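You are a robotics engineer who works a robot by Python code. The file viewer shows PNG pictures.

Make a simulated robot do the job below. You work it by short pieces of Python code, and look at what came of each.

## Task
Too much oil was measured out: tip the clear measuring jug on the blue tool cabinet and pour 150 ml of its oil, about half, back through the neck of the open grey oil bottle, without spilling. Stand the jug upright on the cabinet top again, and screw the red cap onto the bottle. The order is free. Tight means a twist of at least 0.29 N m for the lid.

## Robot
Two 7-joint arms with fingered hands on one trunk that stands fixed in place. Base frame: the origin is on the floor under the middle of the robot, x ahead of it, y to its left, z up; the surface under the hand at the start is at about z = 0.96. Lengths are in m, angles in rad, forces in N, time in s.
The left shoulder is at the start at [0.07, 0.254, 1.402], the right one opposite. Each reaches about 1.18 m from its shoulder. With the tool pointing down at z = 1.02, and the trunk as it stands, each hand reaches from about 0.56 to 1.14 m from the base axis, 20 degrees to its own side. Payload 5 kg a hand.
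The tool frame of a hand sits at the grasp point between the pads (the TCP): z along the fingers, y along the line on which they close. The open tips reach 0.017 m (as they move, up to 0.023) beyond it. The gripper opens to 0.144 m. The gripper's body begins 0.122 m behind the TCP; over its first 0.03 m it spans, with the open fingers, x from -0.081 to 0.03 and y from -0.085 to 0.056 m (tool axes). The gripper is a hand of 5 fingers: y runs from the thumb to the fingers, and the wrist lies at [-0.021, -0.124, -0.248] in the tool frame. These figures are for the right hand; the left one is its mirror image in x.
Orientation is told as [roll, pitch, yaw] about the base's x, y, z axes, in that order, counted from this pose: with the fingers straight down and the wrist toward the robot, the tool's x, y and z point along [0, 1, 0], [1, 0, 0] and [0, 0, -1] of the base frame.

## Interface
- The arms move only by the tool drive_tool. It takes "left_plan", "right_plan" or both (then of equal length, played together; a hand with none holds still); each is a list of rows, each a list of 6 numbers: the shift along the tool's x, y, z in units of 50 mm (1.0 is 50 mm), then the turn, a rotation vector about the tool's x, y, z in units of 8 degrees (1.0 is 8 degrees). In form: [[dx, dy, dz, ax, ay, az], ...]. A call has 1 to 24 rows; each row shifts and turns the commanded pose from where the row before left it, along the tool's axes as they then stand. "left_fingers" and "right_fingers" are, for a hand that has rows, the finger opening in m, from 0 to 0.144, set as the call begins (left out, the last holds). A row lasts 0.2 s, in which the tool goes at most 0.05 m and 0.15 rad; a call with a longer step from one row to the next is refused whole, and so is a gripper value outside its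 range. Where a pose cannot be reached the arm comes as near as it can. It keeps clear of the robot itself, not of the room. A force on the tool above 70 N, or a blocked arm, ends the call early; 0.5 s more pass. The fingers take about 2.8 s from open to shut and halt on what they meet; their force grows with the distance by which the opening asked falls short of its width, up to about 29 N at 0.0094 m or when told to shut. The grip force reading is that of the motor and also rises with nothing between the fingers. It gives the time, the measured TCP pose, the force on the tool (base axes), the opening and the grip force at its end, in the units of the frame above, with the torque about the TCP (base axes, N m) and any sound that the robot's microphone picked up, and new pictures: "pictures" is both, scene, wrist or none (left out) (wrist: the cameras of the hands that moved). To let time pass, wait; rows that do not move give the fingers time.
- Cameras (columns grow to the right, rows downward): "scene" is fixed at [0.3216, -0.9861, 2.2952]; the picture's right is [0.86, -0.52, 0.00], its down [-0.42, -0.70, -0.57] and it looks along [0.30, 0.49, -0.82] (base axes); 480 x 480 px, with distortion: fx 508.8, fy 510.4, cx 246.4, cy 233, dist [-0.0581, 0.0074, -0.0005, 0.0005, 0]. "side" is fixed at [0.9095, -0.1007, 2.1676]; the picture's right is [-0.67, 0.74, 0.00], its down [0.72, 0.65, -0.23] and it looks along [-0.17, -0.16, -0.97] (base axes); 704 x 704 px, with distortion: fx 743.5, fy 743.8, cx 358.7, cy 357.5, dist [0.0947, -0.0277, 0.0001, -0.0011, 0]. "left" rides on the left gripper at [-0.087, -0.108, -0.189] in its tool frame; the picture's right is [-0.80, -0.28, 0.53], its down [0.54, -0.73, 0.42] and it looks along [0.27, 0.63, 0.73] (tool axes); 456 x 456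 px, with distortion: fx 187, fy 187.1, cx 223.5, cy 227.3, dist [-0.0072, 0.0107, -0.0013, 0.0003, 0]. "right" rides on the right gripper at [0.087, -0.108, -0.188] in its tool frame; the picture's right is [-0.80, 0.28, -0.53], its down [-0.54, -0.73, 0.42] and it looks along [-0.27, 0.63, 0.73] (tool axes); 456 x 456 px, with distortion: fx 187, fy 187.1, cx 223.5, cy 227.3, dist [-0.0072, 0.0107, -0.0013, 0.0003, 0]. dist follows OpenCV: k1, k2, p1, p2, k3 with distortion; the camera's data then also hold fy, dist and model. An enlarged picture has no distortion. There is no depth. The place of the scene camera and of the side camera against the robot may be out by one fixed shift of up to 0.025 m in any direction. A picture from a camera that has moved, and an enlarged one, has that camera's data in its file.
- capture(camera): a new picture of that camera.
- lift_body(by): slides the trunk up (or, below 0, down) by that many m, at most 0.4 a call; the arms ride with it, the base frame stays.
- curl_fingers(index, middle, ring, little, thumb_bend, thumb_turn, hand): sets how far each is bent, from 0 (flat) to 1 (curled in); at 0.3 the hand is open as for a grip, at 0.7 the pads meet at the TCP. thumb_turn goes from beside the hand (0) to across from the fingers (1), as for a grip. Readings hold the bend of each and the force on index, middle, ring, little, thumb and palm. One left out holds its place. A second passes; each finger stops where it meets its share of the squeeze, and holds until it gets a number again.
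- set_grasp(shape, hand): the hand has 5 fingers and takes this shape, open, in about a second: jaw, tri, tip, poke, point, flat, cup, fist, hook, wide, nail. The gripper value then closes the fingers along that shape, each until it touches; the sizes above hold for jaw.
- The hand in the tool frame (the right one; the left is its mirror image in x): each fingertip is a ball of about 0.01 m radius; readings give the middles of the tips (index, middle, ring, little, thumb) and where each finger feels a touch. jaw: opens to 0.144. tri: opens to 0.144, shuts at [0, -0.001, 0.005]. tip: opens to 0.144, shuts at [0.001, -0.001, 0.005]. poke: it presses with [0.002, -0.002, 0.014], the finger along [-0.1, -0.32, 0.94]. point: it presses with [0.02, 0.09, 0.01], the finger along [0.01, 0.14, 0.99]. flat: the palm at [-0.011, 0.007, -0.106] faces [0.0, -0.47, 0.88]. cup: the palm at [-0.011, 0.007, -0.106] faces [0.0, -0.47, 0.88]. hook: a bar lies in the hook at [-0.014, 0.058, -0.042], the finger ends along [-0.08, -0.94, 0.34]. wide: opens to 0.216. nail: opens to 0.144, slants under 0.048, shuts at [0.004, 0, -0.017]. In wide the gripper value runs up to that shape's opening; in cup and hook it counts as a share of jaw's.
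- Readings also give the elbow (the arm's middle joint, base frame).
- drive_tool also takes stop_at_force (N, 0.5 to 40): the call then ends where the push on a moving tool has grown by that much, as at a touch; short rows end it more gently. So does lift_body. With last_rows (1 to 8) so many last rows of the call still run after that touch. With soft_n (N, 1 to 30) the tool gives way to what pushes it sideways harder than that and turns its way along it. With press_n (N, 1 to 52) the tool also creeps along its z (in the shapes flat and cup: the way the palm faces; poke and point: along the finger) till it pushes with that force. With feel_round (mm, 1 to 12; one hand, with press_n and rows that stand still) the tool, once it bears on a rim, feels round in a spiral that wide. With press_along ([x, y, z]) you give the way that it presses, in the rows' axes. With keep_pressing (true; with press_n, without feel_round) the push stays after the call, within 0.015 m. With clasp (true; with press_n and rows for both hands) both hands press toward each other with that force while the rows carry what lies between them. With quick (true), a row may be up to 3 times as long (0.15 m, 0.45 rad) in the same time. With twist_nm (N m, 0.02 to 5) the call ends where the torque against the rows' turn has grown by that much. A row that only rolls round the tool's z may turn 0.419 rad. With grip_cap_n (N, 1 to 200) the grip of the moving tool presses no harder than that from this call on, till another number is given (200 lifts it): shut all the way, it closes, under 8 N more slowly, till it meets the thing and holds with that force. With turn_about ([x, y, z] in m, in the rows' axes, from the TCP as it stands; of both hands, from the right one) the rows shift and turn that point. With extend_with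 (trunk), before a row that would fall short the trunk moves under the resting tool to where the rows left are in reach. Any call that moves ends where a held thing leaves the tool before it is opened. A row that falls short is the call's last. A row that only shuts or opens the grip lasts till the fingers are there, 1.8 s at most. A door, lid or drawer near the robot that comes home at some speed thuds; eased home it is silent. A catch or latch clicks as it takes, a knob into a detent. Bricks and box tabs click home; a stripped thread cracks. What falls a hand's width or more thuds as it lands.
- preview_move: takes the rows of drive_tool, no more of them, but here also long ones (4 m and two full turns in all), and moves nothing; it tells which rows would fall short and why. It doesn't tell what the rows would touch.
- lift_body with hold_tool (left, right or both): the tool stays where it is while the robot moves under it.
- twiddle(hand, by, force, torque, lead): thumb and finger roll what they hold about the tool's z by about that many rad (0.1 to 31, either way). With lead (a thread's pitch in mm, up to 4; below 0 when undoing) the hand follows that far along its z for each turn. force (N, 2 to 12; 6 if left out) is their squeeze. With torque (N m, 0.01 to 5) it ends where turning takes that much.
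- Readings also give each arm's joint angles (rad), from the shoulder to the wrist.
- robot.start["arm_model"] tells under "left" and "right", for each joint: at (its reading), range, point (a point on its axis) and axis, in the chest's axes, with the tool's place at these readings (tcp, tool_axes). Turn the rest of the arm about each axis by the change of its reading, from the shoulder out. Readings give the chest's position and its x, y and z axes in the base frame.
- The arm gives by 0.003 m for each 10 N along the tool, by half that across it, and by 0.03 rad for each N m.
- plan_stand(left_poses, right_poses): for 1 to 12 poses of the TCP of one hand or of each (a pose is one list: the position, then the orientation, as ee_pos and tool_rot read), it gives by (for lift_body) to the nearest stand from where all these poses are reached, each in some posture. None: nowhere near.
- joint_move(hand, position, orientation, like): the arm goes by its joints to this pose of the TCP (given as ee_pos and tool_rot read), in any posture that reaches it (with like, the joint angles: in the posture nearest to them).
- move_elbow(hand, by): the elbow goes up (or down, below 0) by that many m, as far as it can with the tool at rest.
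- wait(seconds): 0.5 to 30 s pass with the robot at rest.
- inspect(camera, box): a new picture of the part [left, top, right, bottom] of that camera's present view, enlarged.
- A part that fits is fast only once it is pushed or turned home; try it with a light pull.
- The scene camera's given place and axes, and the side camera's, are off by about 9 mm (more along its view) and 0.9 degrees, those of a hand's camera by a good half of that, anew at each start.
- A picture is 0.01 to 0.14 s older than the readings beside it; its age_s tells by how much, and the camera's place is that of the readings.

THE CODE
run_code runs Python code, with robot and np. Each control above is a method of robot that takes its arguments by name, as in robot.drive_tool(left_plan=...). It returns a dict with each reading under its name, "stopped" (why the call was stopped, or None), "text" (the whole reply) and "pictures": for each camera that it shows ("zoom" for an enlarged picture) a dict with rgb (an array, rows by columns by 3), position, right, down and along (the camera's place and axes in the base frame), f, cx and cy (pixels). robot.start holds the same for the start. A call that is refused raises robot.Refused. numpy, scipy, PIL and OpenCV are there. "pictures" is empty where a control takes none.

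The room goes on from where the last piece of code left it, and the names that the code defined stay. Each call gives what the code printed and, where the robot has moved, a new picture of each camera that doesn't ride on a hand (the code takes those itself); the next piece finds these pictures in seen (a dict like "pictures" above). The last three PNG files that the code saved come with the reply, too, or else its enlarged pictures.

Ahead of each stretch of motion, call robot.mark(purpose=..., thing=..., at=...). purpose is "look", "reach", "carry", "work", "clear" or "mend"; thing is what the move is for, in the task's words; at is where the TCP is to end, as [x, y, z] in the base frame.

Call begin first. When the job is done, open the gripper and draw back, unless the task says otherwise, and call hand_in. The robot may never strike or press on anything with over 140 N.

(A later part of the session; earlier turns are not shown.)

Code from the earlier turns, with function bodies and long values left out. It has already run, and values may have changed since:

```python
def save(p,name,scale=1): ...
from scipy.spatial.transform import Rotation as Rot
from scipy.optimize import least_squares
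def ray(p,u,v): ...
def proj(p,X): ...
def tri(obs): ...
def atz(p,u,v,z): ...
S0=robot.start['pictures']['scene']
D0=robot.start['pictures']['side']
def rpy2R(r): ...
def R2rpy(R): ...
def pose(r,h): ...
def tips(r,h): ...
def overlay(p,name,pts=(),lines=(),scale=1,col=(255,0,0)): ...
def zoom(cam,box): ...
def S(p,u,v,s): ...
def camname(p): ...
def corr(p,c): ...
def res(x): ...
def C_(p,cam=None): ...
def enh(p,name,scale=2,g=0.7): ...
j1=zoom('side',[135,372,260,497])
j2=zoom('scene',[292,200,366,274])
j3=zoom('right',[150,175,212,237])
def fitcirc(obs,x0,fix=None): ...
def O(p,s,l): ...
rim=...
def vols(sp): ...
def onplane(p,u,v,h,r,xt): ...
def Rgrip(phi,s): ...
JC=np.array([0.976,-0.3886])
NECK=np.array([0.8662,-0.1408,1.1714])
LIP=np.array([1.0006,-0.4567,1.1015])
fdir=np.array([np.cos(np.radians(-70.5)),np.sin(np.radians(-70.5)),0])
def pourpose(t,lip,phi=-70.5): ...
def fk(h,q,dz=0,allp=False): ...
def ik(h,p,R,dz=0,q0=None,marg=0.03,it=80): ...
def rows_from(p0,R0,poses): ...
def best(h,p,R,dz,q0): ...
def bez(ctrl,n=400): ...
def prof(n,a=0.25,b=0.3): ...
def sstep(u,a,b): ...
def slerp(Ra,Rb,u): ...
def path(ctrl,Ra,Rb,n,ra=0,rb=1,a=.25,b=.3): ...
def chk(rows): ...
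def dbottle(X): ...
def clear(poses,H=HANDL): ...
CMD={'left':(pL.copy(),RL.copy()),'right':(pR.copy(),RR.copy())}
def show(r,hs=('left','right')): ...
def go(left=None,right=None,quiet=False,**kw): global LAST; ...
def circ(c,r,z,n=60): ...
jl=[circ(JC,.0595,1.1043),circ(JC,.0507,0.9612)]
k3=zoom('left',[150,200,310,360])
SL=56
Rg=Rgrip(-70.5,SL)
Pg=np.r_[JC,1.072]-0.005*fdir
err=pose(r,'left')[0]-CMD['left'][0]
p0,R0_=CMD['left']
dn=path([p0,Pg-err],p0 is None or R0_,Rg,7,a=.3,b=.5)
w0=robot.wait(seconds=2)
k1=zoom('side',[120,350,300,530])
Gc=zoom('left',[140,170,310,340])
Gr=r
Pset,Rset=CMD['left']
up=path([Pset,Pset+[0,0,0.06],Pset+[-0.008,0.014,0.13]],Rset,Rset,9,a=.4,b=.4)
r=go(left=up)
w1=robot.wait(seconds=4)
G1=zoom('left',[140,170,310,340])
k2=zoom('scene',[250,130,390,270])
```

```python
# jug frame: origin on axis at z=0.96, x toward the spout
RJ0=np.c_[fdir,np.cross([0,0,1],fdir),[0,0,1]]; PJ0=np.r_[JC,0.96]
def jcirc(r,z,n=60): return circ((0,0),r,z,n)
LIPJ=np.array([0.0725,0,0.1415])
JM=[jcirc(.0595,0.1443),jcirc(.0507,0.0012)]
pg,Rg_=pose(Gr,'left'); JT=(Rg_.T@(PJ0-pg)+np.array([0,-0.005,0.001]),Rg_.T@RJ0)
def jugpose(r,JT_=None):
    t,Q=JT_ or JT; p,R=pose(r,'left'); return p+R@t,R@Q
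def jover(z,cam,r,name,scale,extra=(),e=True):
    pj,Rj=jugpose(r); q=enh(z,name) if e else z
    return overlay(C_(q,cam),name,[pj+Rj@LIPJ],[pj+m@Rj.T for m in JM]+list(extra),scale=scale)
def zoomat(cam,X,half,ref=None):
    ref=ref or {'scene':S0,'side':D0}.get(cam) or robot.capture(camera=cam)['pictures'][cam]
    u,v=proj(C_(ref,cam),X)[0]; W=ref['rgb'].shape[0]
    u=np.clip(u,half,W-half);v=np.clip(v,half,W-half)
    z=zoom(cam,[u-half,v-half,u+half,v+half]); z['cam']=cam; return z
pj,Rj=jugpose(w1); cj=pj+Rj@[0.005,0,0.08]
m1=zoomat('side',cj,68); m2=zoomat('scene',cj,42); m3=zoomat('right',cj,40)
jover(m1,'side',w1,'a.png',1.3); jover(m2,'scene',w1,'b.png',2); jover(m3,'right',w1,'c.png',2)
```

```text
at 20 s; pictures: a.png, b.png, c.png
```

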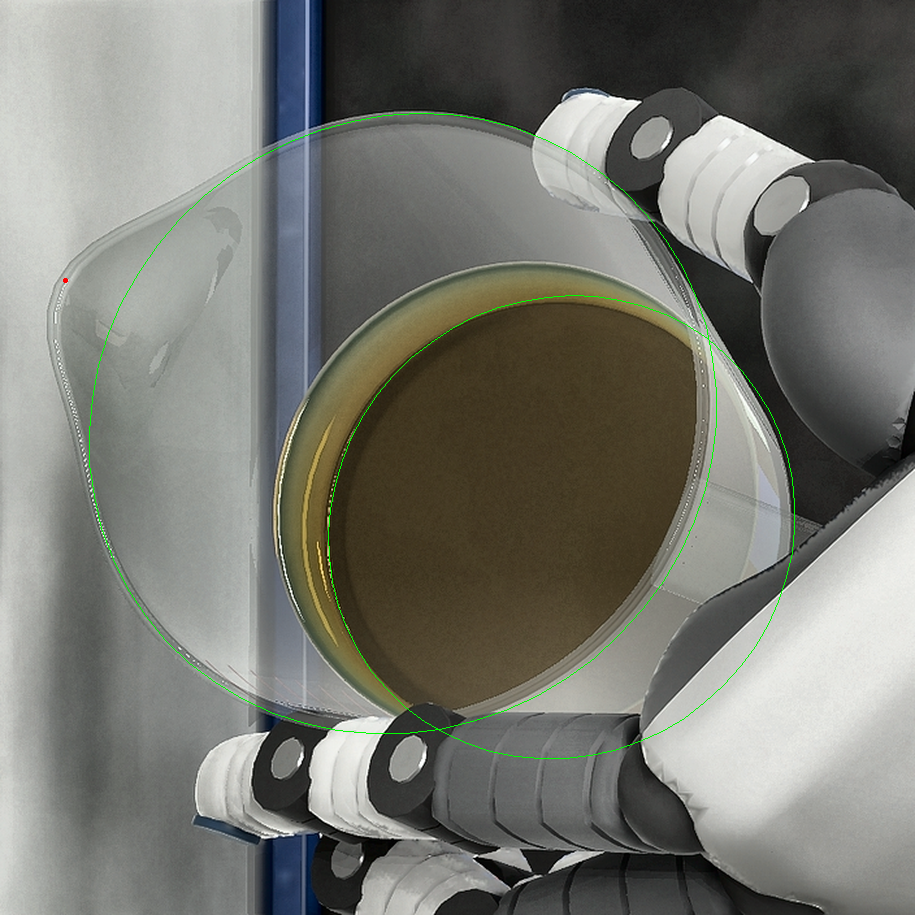

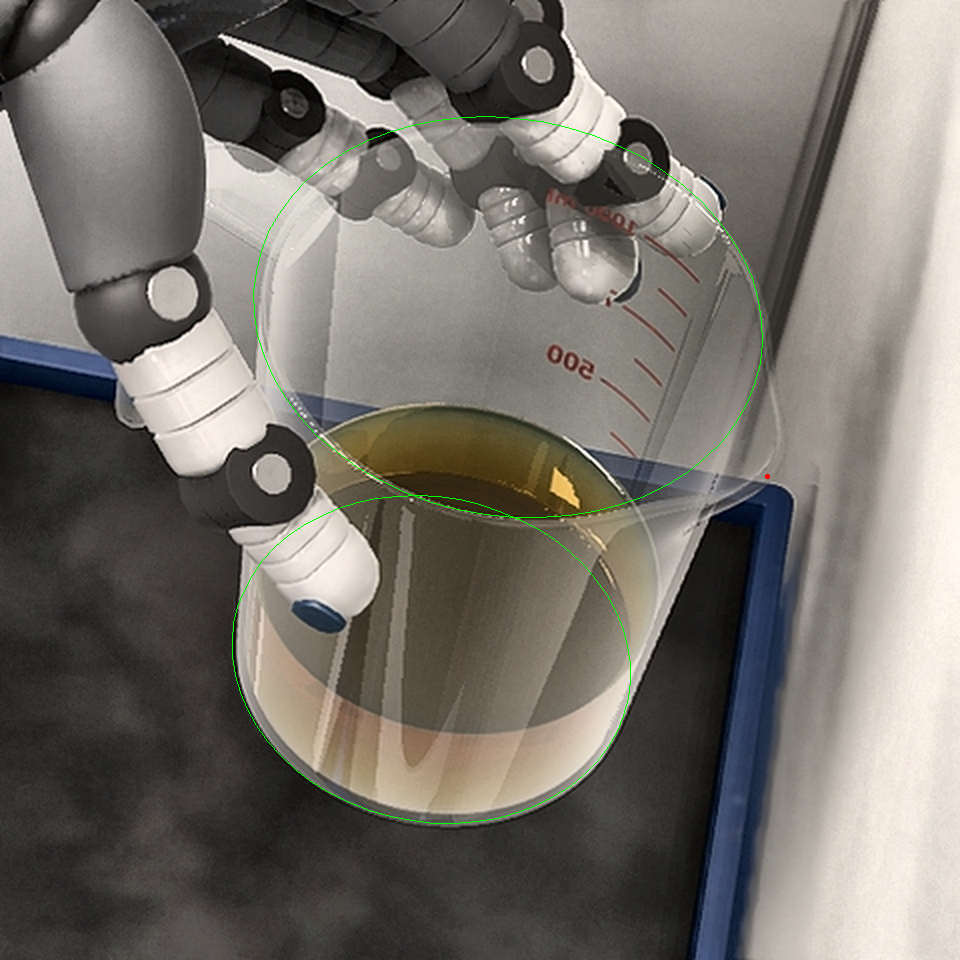

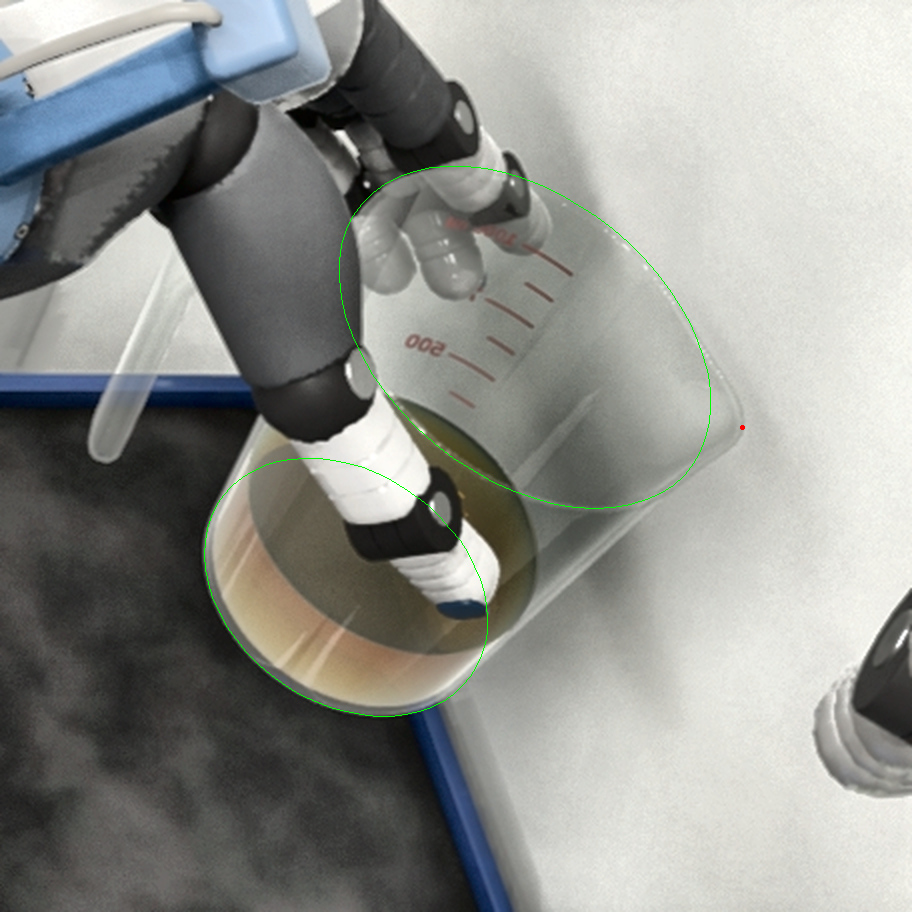

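```python
t,Q=JT; JT=(t+Q@np.array([0.001,0,0]),Q@Rot.from_euler('z',1.2,degrees=True).as_matrix())
def RJ(tilt,az): return Rot.from_euler('ZY',[az,tilt],degrees=True).as_matrix()
def toolfor(lip,tilt,az):
    t,Q=JT; Rj=RJ(tilt,az); pj=np.array(lip)-Rj@LIPJ; R=Rj@Q.T; return pj-R@t,R
JP=np.vstack([jcirc(.0507+.0088*z/.144,z,36) for z in np.linspace(0,.144,12)]+[jcirc(r_,0,24) for r_ in (0.0,.015,.03,.042)]+[[LIPJ],[[.066,0,.128]],[[-.1,0,.03]]])
def jclear(poses):
    t,Q=JT; return np.round([dbottle(p+(t+JP@Q.T)@R.T).min() for p,R in poses],3)
def jtilt(R): return np.degrees(np.arccos((R@JT[1])[2,2]))
AZ=-95; pdir=np.array([np.cos(np.radians(AZ)),np.sin(np.radians(AZ)),0])
Pe,Re=toolfor(NECK-0.005*pdir+[0,0,0.028],46,AZ); print(Pe)
p0,R0_=CMD['left']
car=path([p0,[0.96,-0.35,1.36],[0.91,-0.20,1.36],[0.885,-0.03,1.36],Pe-[0,0,0.003]],R0_,Re,24,0.15,1.0,a=.2,b=.35)
rows=rows_from(p0,R0_,car); print(chk(rows)); print(jclear(car)); print(clear(car)); print(np.round([jtilt(R) for p,R in car])); print(np.array([p for p,R in car])[::2])
print(robot.preview_move(left_plan=rows)['text'])
```

```text
[ 0.878  -0.0614  1.2356]
(24, np.float64(0.0267), np.float64(0.093))
[0.105 0.103 0.101 0.099 0.098 0.093 0.089 0.09  0.082 0.073 0.068 0.06  0.048 0.042 0.045 0.06  0.066 0.064 0.055 0.045 0.035 0.027 0.022 0.02 ]
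[0.075 0.081 0.09  0.101 0.113 0.128 0.143 0.157 0.167 0.172 0.17  0.162 0.156 0.151 0.147 0.143 0.139 0.132 0.121 0.11  0.1   0.093 0.089 0.087]
[ 0.  0.  0.  0.  0.  0.  2.  5.  8. 12. 17. 21. 26. 30. 35. 38. 41. 43. 45. 45. 46. 46. 46. 46.]
[[ 0.9675 -0.3713  1.2022]
 [ 0.966  -0.3669  1.224 ]
 [ 0.9605 -0.3503  1.2648]
 [ 0.95   -0.3157  1.3038]
 [ 0.937  -0.2702  1.3284]
 [ 0.9237 -0.2199  1.3402]
 [ 0.9106 -0.1681  1.3414]
 [ 0.8982 -0.1172  1.3311]
 [ 0.8874 -0.0755  1.3053]
 [ 0.8813 -0.0591  1.2719]
 [ 0.8789 -0.0587  1.2466]
 [ 0.8781 -0.061   1.2341]]
every row is in reach
left fingertips at the last pose, as now bent (base frame): [[0.947, -0.075, 1.228], [0.939, -0.051, 1.225], [0.946, -0.028, 1.227], [0.949, -0.004, 1.243], [0.81, -0.053, 1.23]]
at 20 s; pictures: scene, side
```

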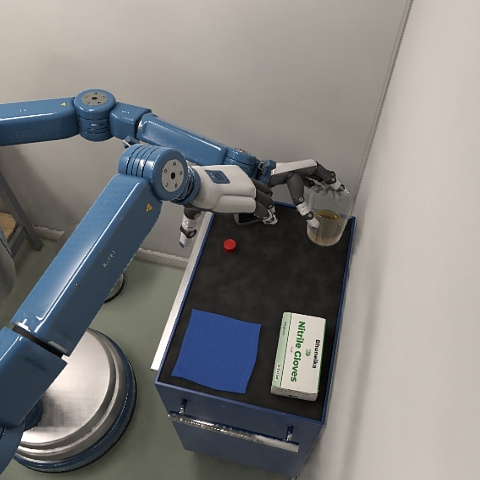

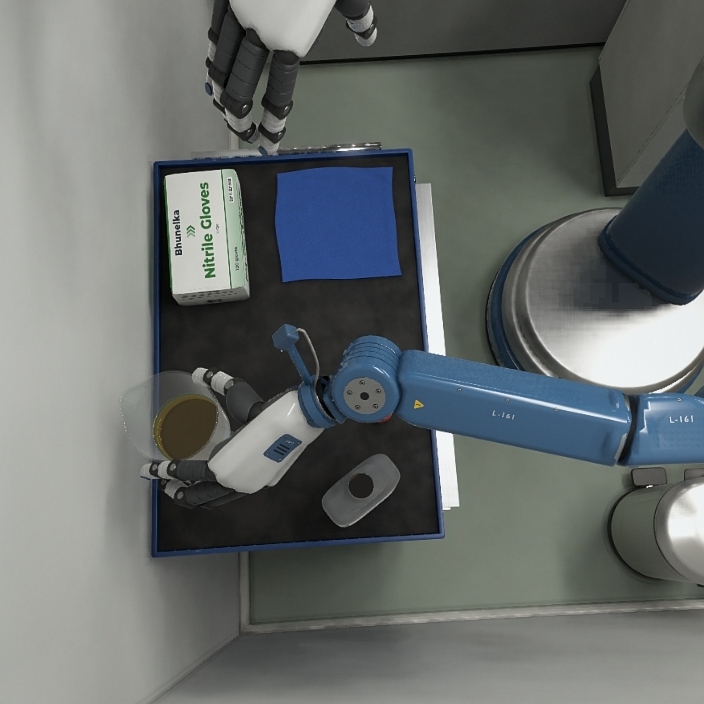

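```python
r=go(left=car)
w2=robot.wait(seconds=8); print(w2['left_mean force'],w2['left_ft_torque'],w2['left_touch'],w2['left_finger forces'])
NC=[circ(NECK,.017,NECK[2])]
def views(r,half=(70,45,45,60)):
    pj,Rj=jugpose(r); lip=pj+Rj@LIPJ; print('lip-neck mm',np.round((lip-NECK)*1e3,1),'tilt',np.degrees(np.arccos(Rj[2,2])))
    c=lip-0.03*pdir
    return {k:zoomat(k,c,h) for k,h in zip(('side','scene','right','left'),half)}
V=views(w2,(80,50,45,90))
jover(V['side'],'side',w2,'a.png',1.3,NC); jover(V['right'],'right',w2,'b.png',2,NC); jover(V['left'],'left',w2,'c.png',2,NC)
```

```text
left pos [ 0.8774 -0.0597  1.2348] err mm [-0.6  1.7  2.2] rot err deg [-0.12 -0.17 -0.13]
   F [0.1, -0.7, -3.9] T [-0.19, 0.02, 0.04] w 0.1184 grip 29.0 ff [16.2, 7.8, 0.0, 0.0, 23.1, 0.0] q [1.716, 0.351, -1.607, 1.426, 1.227, -1.131, 1.129]
stopped: None clock 25.4
[0.0, 0.05, -4.29] [-0.16, 0.02, -0.01] [[-0.0125, 0.0539, -0.0301], [0.0145, 0.0546, 0.0072], None, None, [-0.0015, -0.0571, 0.006]] [14.2, 9.3, 0.0, 0.0, 22.6, 0.0]
lip-neck mm [-0.2  6.5 27.4] tilt 45.898402863513155
at 33 s; pictures: scene, side, a.png, b.png, c.png
```

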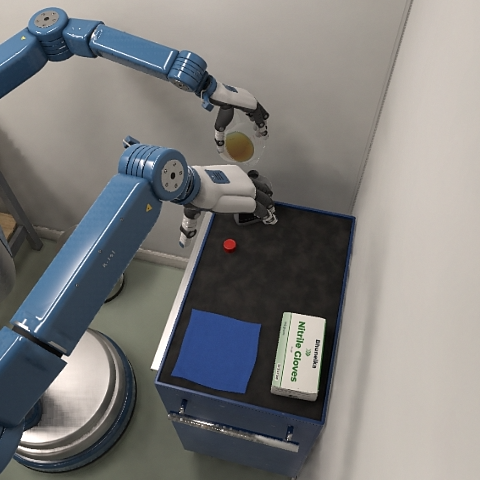

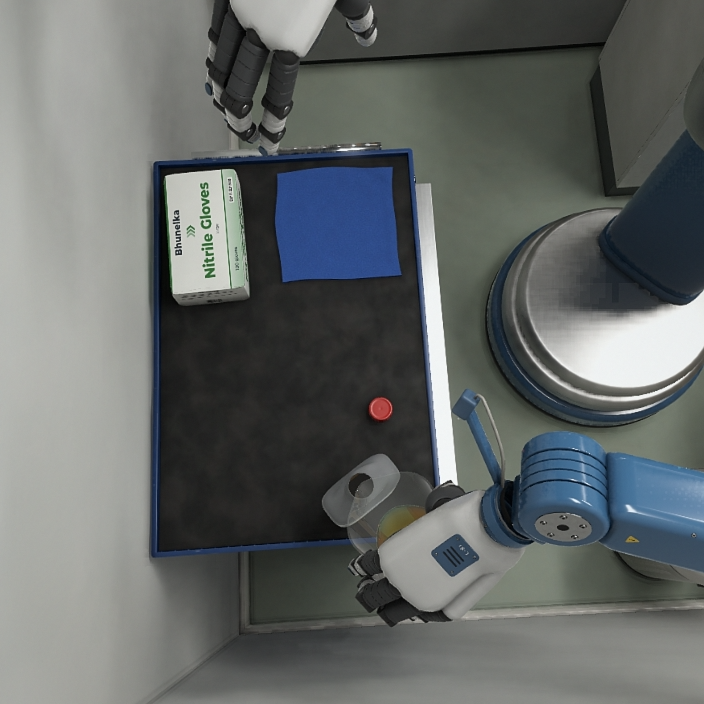

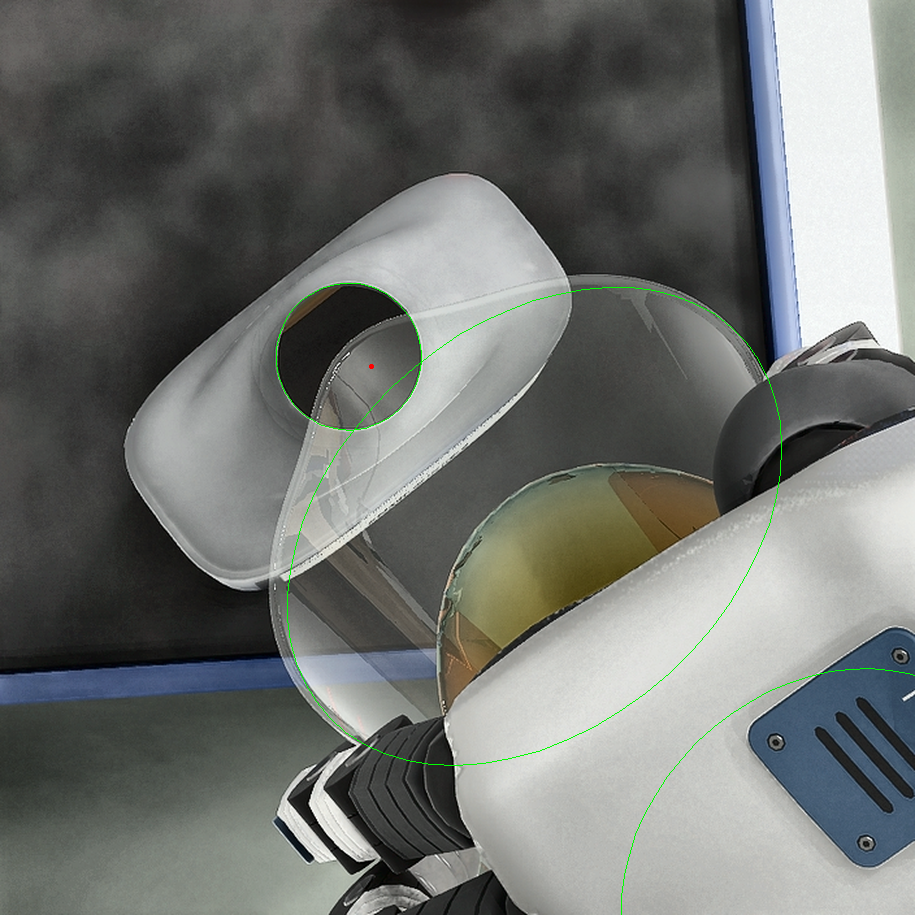

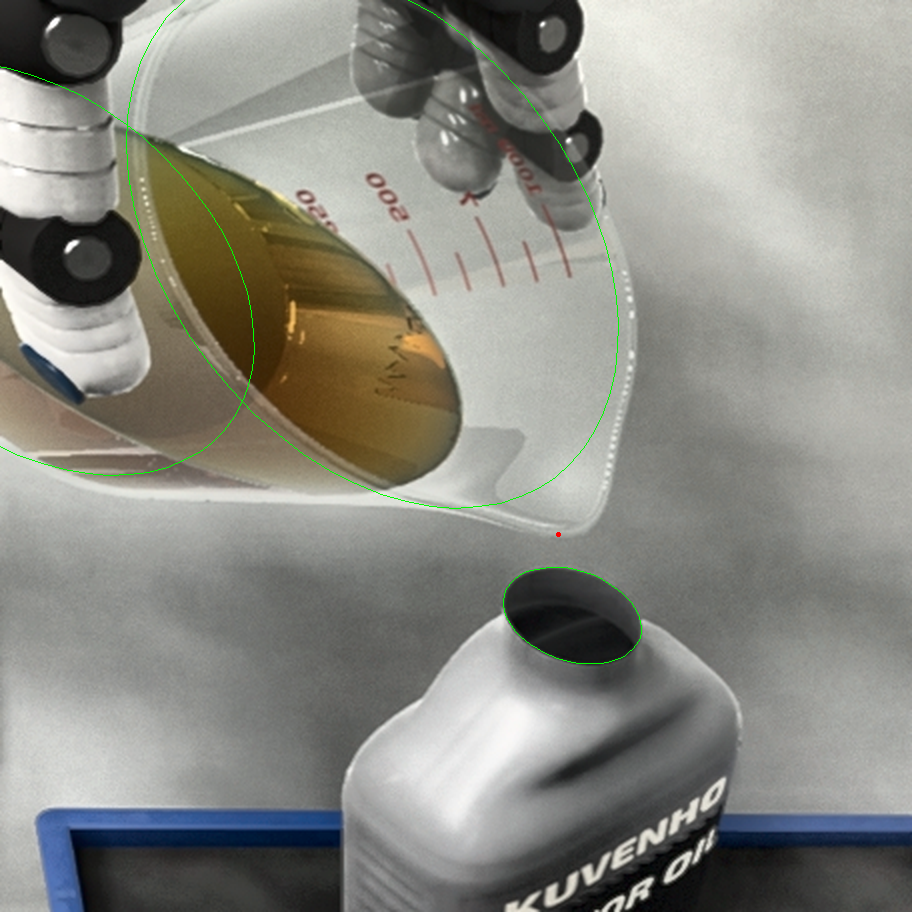

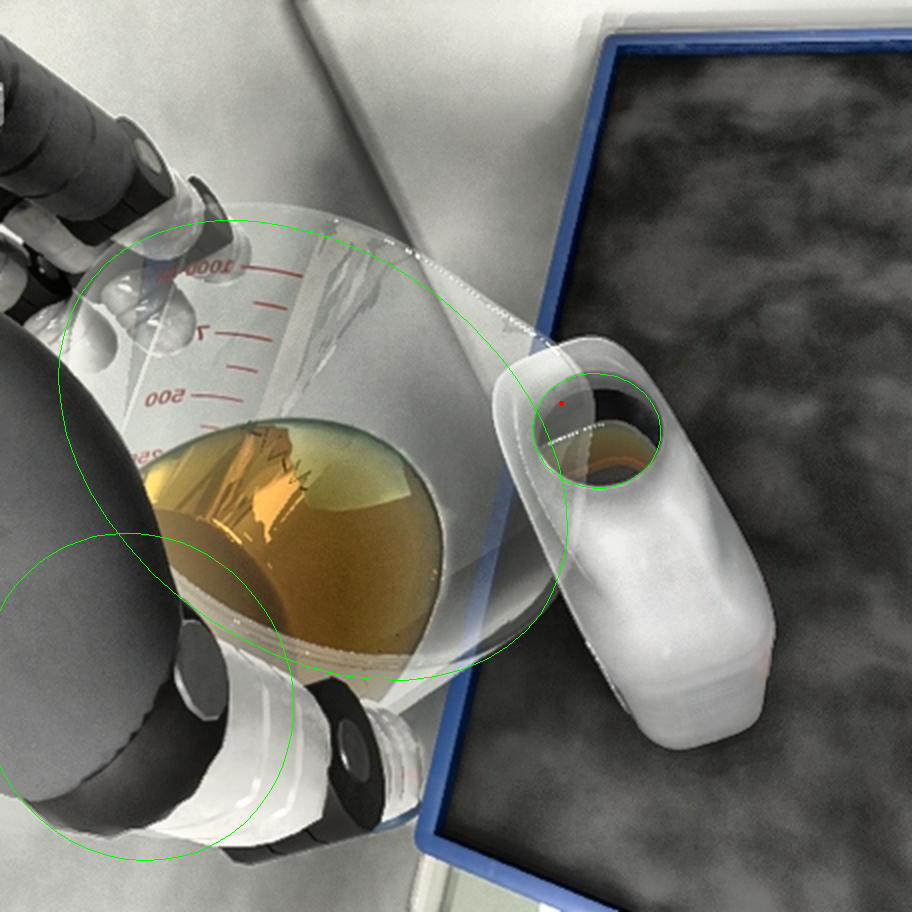

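```python
k3['cam']='left'
g_j2=[(636,299),(692,352),(650,355),(680,387),(612,372),(668,419),(626,425),(655,455),(591,443),(641,490),(601,498),(629,527)]
g_j3=[(568,274),(626,305),(574,314),(606,333),(532,328),(586,359),(536,367),(566,385),(495,386),(546,413),(497,422),(525,440)]
g_k3=[(361,280),(424,286),(377,310),(412,316),(344,339),(401,345),(358,369),(389,372),(325,395),(378,399),(337,423),(367,426)]
GJ=[]
for a_,b_,c_ in zip(g_j2,g_j3,g_k3):
    X,e=tri([(C_(p),u,v) for p,u,v in (S(j2,*a_,2),S(j3,*b_,2),S(k3,*c_,2))]); GJ.append(RJ0.T@(X-PJ0))
    print(GJ[-1],np.hypot(*GJ[-1][:2]).round(4),np.degrees(np.arctan2(GJ[-1][1],GJ[-1][0])).round(1),e)
GJ=np.array(GJ)
al=np.linspace(-np.pi,np.pi,1441)
def rimcurve(s):
    R_,H,A,B,w,a0=s; g=np.exp(-((al-a0)/w)**2); return np.c_[(R_+A*g)*np.cos(al),(R_+A*g)*np.sin(al),H-B*g]
def raycurve(o,d,C):
    v=np.cross(C-o,d); n=np.linalg.norm(v,axis=1); i=int(np.argmin(n)); i=min(max(i,1),len(C)-2)
    tg=C[i+1]-C[i-1]; nn=np.cross(tg,d); nn/=np.linalg.norm(nn)+1e-12
    return (C[i]-o)@nn
rim0=rim+O(j1,1.5,[(130,268),(90,285),(60,303),(35,330),(20,360),(13,400),(18,450),(35,530),(50,600),(80,675),(200,230)])+O(j2,2,[(760,400),(772,480),(779,535),(770,570),(745,592),(700,606),(640,618)])+O(j3,2,[(700,295),(760,380),(800,440),(811,475),(800,503),(750,538),(690,577)])
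rays0=[ray(C_(p),u,v) for p,u,v in rim0]
s=least_squares(lambda s:[raycurve(o,d,PJ0+rimcurve(s)@RJ0.T) for o,d in rays0],[.0595,.1443,.014,.002,.3,0],x_scale=[.001]*4+[.03,.03])
RS=s.x; print(RS,np.std(s.fun))
```

```text
[0.0033 0.0604 0.1197] 0.0605 86.9 [0.0009 0.0009 0.0016]
[0.0214 0.0564 0.1199] 0.0603 69.2 [0.0013 0.0005 0.0016]
[0.011  0.0587 0.1063] 0.0597 79.4 [0.0011 0.0009 0.0018]
[0.0212 0.0557 0.1062] 0.0596 69.2 [0.0012 0.0006 0.0016]
[0.0033 0.0582 0.0936] 0.0583 86.7 [0.0014 0.0005 0.0016]
[0.0208 0.0548 0.0931] 0.0586 69.2 [0.0008 0.0006 0.0012]
[0.0106 0.0565 0.0794] 0.0575 79.4 [0.0009 0.0005 0.0011]
[0.0204 0.0543 0.0789] 0.058 69.4 [0.0011 0.0006 0.0014]
[0.0034 0.057  0.0645] 0.0571 86.6 [0.001  0.0011 0.0016]
[0.0199 0.0531 0.0649] 0.0567 69.4 [0.0011 0.0008 0.0015]
[0.01   0.0551 0.0497] 0.056 79.7 [0.001  0.0007 0.0012]
[0.0197 0.0526 0.0493] 0.0562 69.5 [0.001  0.0007 0.0013]
[0.0595 0.1439 0.0129 0.0029 0.3473 0.002 ] 0.0006713877915610068
at 33 s; pictures: none, as the robot has not moved
```

```python
RC=rimcurve(RS); LIPJ=np.array([RS[0]+RS[2],0,RS[1]-RS[3]]); JM=[RC[::8],jcirc(.0507,0.0012)]
# scale marks: put them on the wall (radius from the cone), using the fixed+right cameras
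GJ=np.array([RJ0.T@(tri([(C_(p),u,v) for p,u,v in (S(j2,*a_,2),S(j3,*b_,2))])[0]-PJ0) for a_,b_ in zip(g_j2,g_j3)])*0.5+GJ*0.5
print(np.hypot(GJ[:,0],GJ[:,1]),GJ[:,2])
def fitjug(r,rimobs,gobs,baseobs=()):
    rr_=[ray(C_(p),u,v) for p,u,v in rimobs]; gg=[(ray(C_(p),u,v),i) for (p,u,v),i in gobs]; bb=[ray(C_(p),u,v) for p,u,v in baseobs]
    pj,Rj=jugpose(r); c=np.array([0,0,0.11]); BC=circ((0,0),.0507,.0012,721)
    def T(x):
        R=Rj@Rot.from_rotvec(x[3:]).as_matrix(); return pj+Rj@(c+x[:3])-R@c,R
    def f(x):
        p,R=T(x); Cw=p+RC@R.T; out=[raycurve(o,d,Cw) for o,d in rr_]+[raycurve(o,d,p+BC@R.T) for o,d in bb]
        for (o,d),i in gg: out+=list(np.cross(p+R@GJ[i]-o,d)*0.7)
        return out
    s=least_squares(f,np.zeros(6),x_scale=[.001]*3+[.02]*3,diff_step=None); p,R=T(s.x)
    pt,Rt=pose(r,'left'); print('shift mm',np.round(s.x[:3]*1e3,1),'rot deg',np.round(np.degrees(s.x[3:]),2),'rms mm',round(np.std(s.fun)*1e3,2))
    return Rt.T@(p-pt),Rt.T@R
ro=O(V['side'],1.3,[(600,274),(680,293),(745,340),(500,287),(430,308),(380,322),(350,341),(327,366),(312,405),(290,490),(272,570),(275,640),(300,700),(345,740)])+O(V['right'],2,[(637,330),(625,430),(610,490),(597,522),(570,537),(530,531),(480,517),(135,130),(150,230),(200,335),(300,440)])+O(V['left'],2,[(240,203),(340,219),(420,253),(500,305),(560,347),(588,380),(596,415),(592,480),(585,550),(555,610),(500,650),(400,668),(300,655)])
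go_=list(zip(O(V['left'],2,[(243,267),(303,275),(254,302),(287,308),(216,333),(272,340),(226,366),(257,371),(191,395),(243,400)]),range(10)))+list(zip(O(V['right'],2,[(545,206),(571,278),(525,241),(537,282),(477,217),(504,286),(457,253),(470,291),(409,230),(435,296)]),range(10)))
JT_up=JT; JT=fitjug(w2,ro,go_)
def state(r):
    pj,Rj=jugpose(r); lip=pj+Rj@LIPJ; Cw=pj+RC@Rj.T; lo=Cw[np.argmin(Cw[:,2])]
    print('lip-neck mm',np.round((lip-NECK)*1e3,1),'lowest',np.round((lo-NECK)*1e3,1),'ZYX',np.round(Rot.from_matrix(Rj).as_euler('ZYX',degrees=True),2),'tilt',round(np.degrees(np.arccos(Rj[2,2])),2))
state(w2)
jover(V['side'],'side',w2,'a.png',1.3,NC); jover(V['scene'],'scene',w2,'b.png',2,NC); jover(V['left'],'left',w2,'c.png',2,NC)
```

```text
[0.0597 0.0596 0.0588 0.0588 0.0574 0.0579 0.0568 0.0572 0.0559 0.0558 0.0551 0.0554] [0.1201 0.1203 0.1068 0.1067 0.0941 0.0936 0.0799 0.0795 0.0654 0.0657 0.0506 0.05  ]
shift mm [2.4 0.9 4.9] rot deg [ 0.53 -4.12 -0.12] rms mm 0.53
lip-neck mm [-0.4 -0.3 34.2] lowest [-0.4 -0.3 34.2] ZYX [-95.15  41.78   0.65] tilt 41.78
at 33 s; pictures: a.png, b.png, c.png
```

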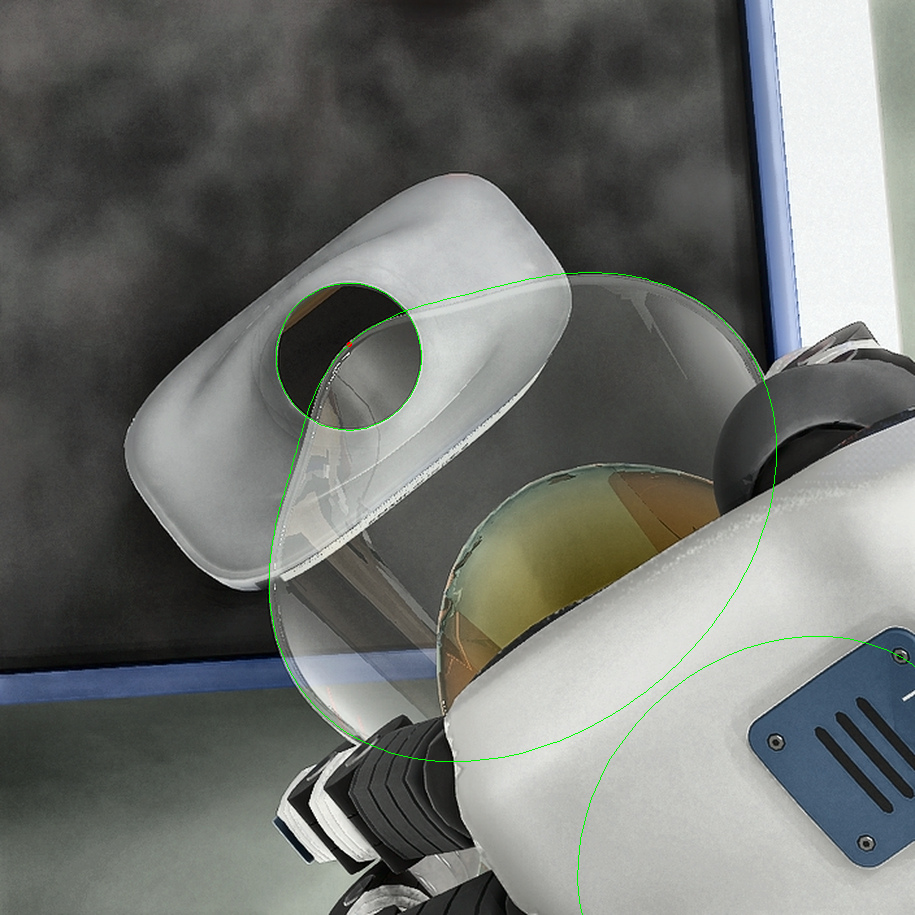

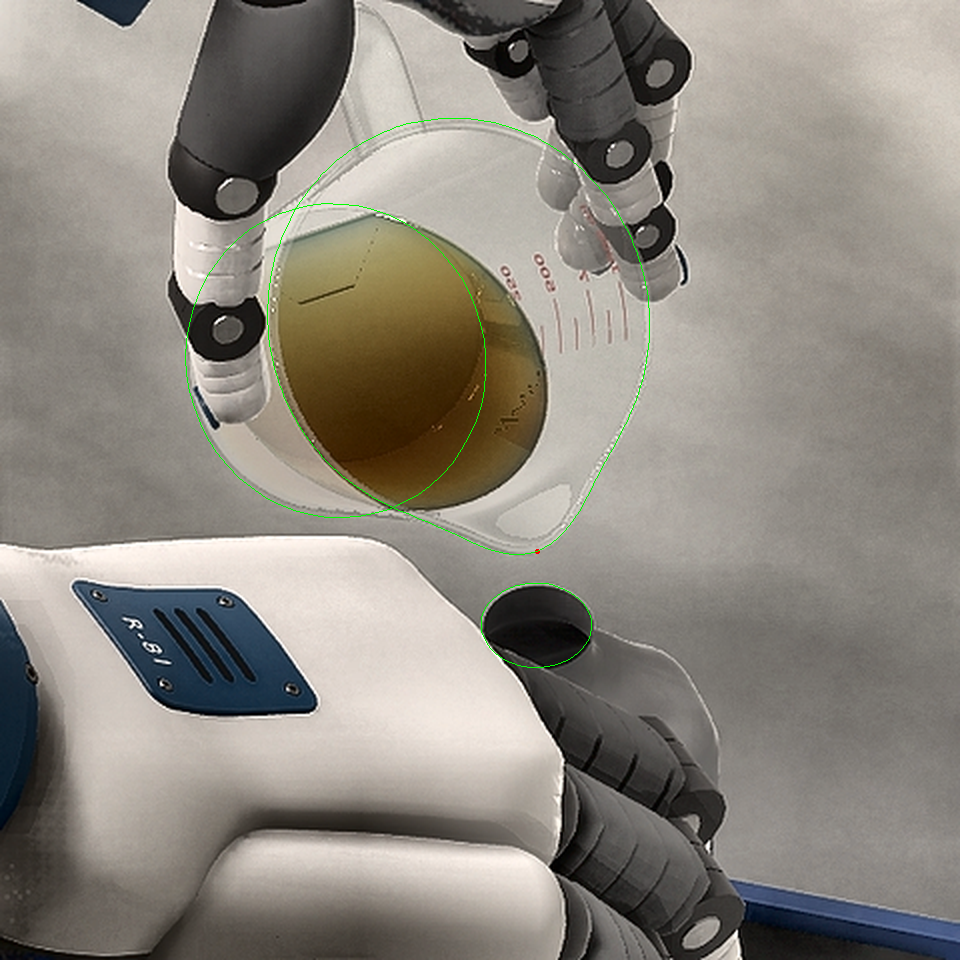

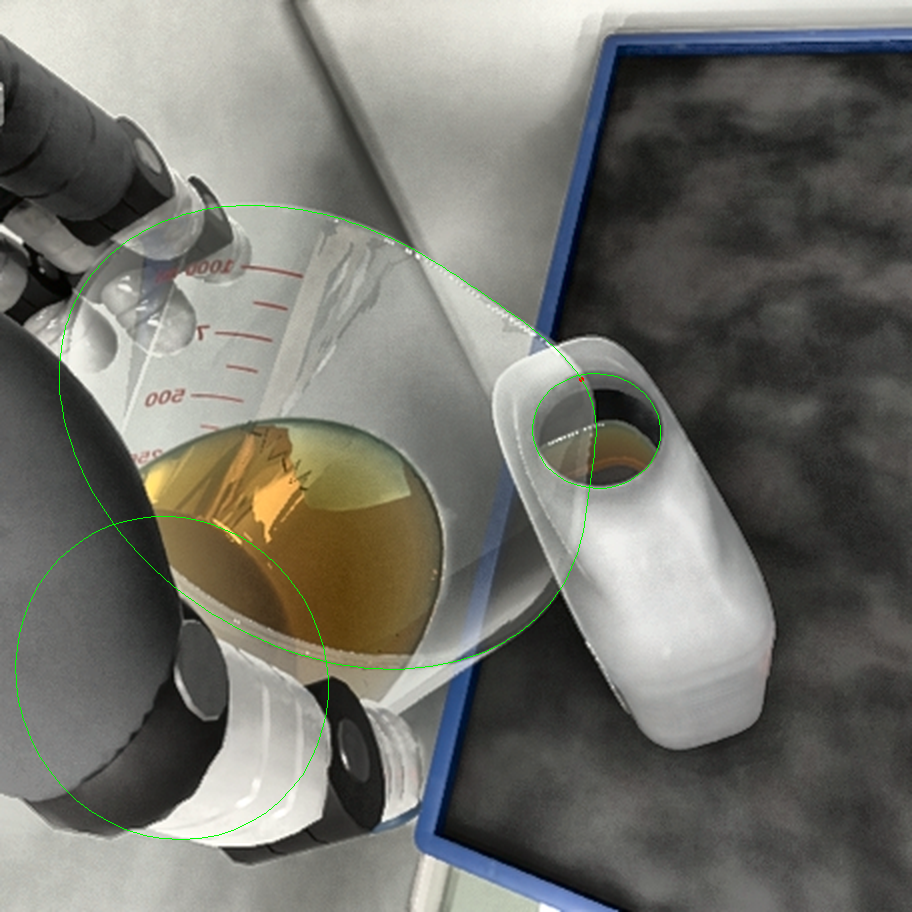

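```python
def cmdlip():
    p,R=CMD['left']; t,Q=JT; Rj=R@Q; return p+R@t+Rj@LIPJ, Rot.from_matrix(Rj).as_euler('ZYX',degrees=True)
def tiltmove(r,lip1,tilt1,n,a=.3,b=.3,hold=0):
    # move the measured lip to lip1 and the measured tilt to tilt1, turning about the lip
    pj,Rj=jugpose(r); lipm=pj+Rj@LIPJ; e=Rot.from_matrix(Rj).as_euler('ZYX',degrees=True)
    p,R=CMD['left']; t,Q=JT; lt=t+Q@LIPJ; lipc=p+R@lt
    Rn=RJ(tilt1,AZ)@Rj.T@R; out=[]
    for u in prof(n,a,b):
        Ru=slerp(R,Rn,u); out.append((lipc+u*(np.array(lip1)-lipm)-Ru@lt,Ru))
    return out+[out[-1]]*hold
LT=NECK-0.005*pdir+[0,0,0.013]
robot.mark(purpose='work',thing='pour oil from the jug into the oil bottle',at=[float(x) for x in toolfor(LT,64,AZ)[0]])
mv=tiltmove(w2,LT,52.5,10); print(jclear(mv))
r=go(left=mv,quiet=True); show(r,['left']); state(r)
Va=views(r,(40,35,30,90))
w3=robot.wait(seconds=4); print(w3['left_mean force'],w3['left_ft_torque'],w3['left_touch'],w3['left_finger forces']); state(w3)
V=views(w3,(40,35,30,90))
jover(Va['left'],'left',r,'a.png',2,NC); jover(V['left'],'left',w3,'b.png',2,NC); jover(V['side'],'side',w3,'c.png',1.3,NC)
```

```text
[0.022 0.021 0.021 0.02  0.017 0.014 0.012 0.009 0.008 0.008]
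left pos [ 0.8758 -0.0617  1.2289] err mm [-1.9  1.2  2.8] rot err deg [ 0.06 -0.02 -0.31]
   F [-0.6, 0.6, -1.4] T [-0.27, 0.04, -0.05] w 0.1186 grip 28.9 ff [14.9, 8.9, 0.1, 0.1, 22.8, 0.1] q [1.761, 0.258, -1.672, 1.368, 1.201, -1.25, 1.1]
stopped: None clock 35.8
lip-neck mm [-1.1  4.8 13.3] lowest [-0.8  4.7 13.3] ZYX [-95.34  52.67  -0.24] tilt 52.67
lip-neck mm [-1.1  4.8 13.3] tilt 52.6659870252566
[0.02, 0.35, -2.61] [-0.23, 0.05, 0.04] [[-0.0125, 0.0542, -0.0296], [0.0152, 0.0547, 0.0074], None, None, [-0.0022, -0.0581, 0.0051]] [19.8, 7.5, 0.0, 0.1, 26.1, 0.1]
lip-neck mm [-1.1  4.6 13.2] lowest [-1.1  4.6 13.2] ZYX [-95.27  52.67  -0.14] tilt 52.67
lip-neck mm [-1.1  4.6 13.2] tilt 52.66567064667397
at 40 s; pictures: scene, side, a.png, b.png, c.png
```

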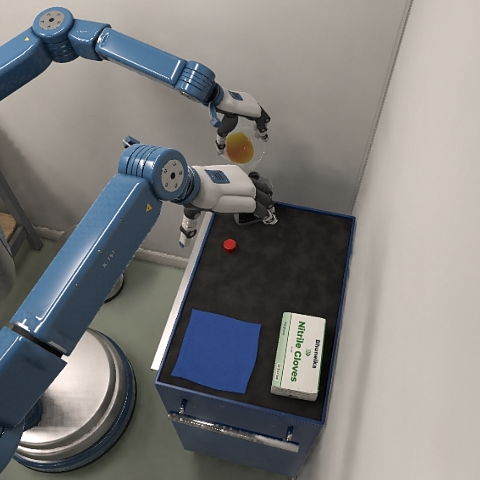

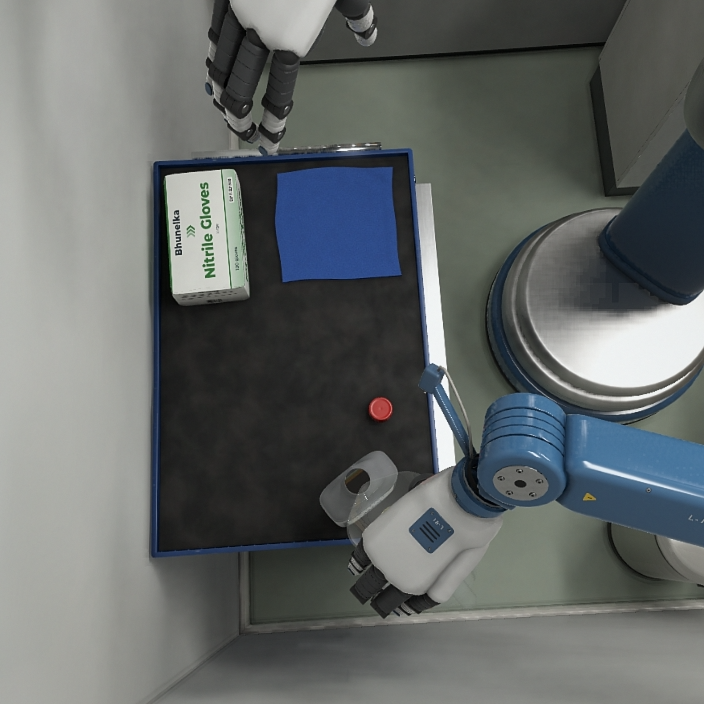

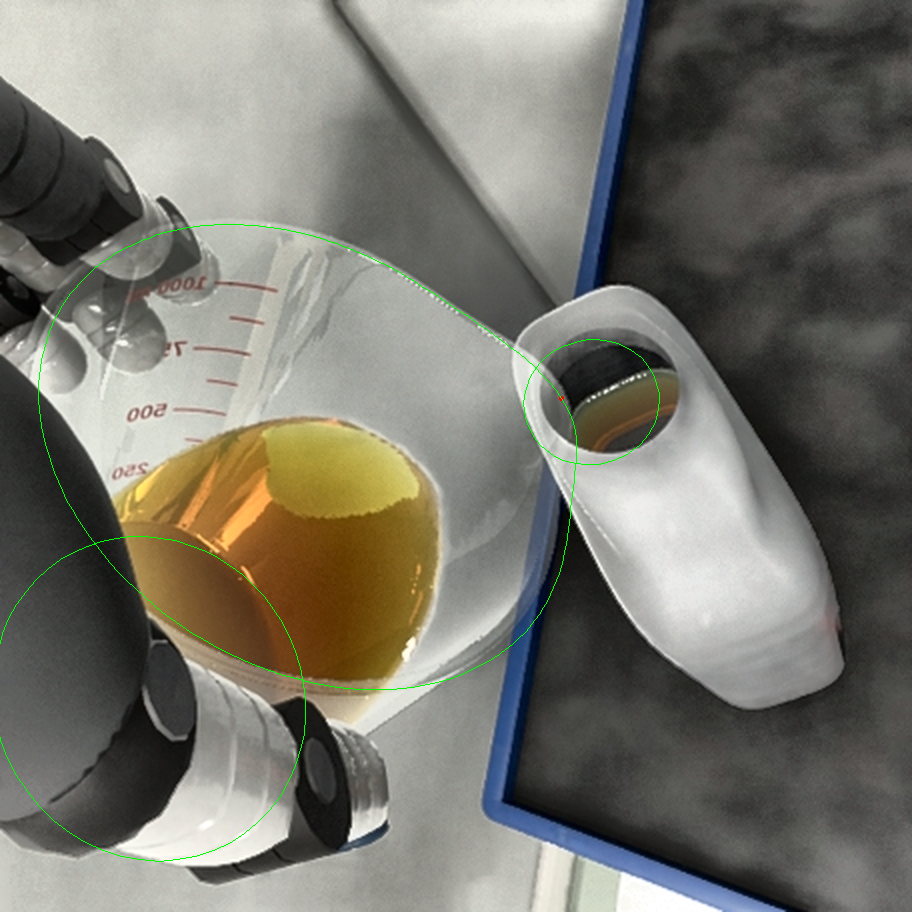

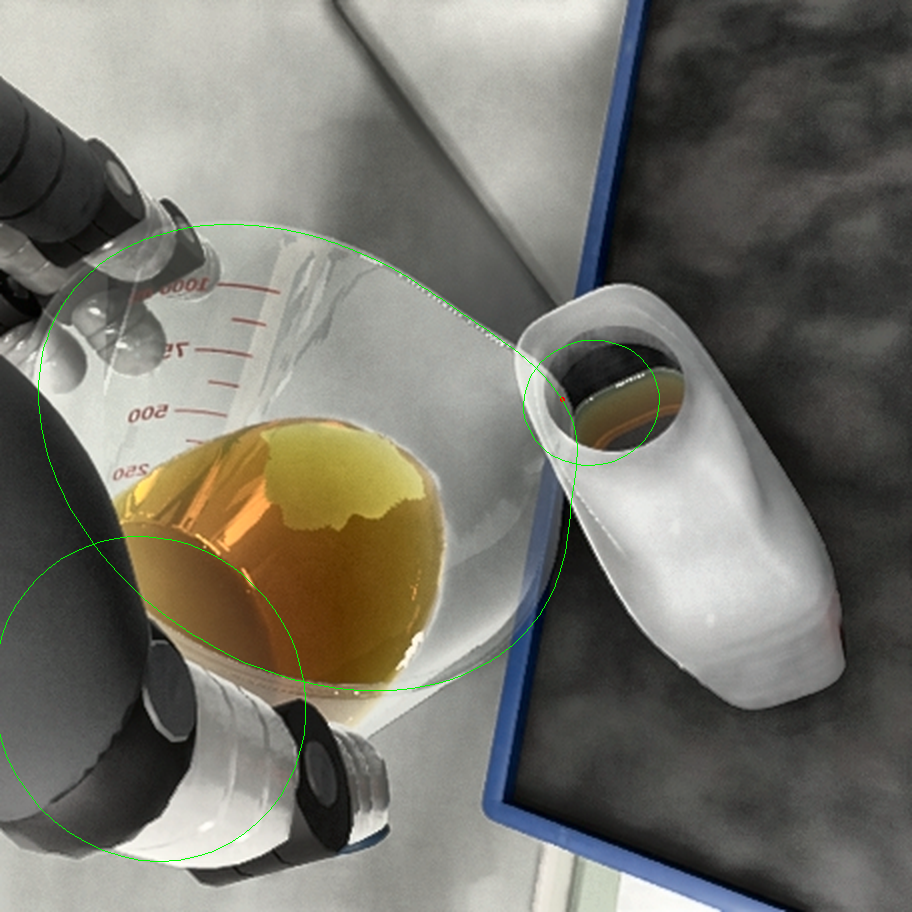

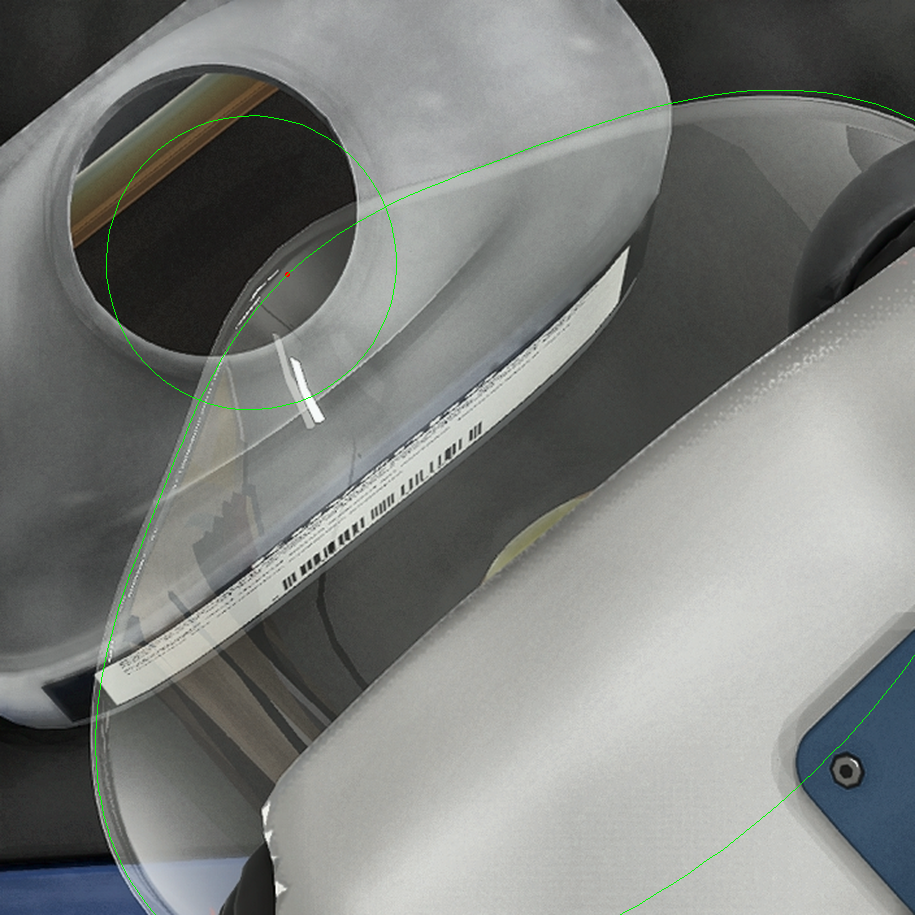

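```python
q1=zoomat('right',NECK+[0,0.02,-0.04],48); jover(q1,'right',w3,'a.png',2,NC)
enh(V['right'],'b.png',2); enh(V['scene'],'c.png',2)
```

```text
at 40 s; pictures: a.png, b.png, c.png
```

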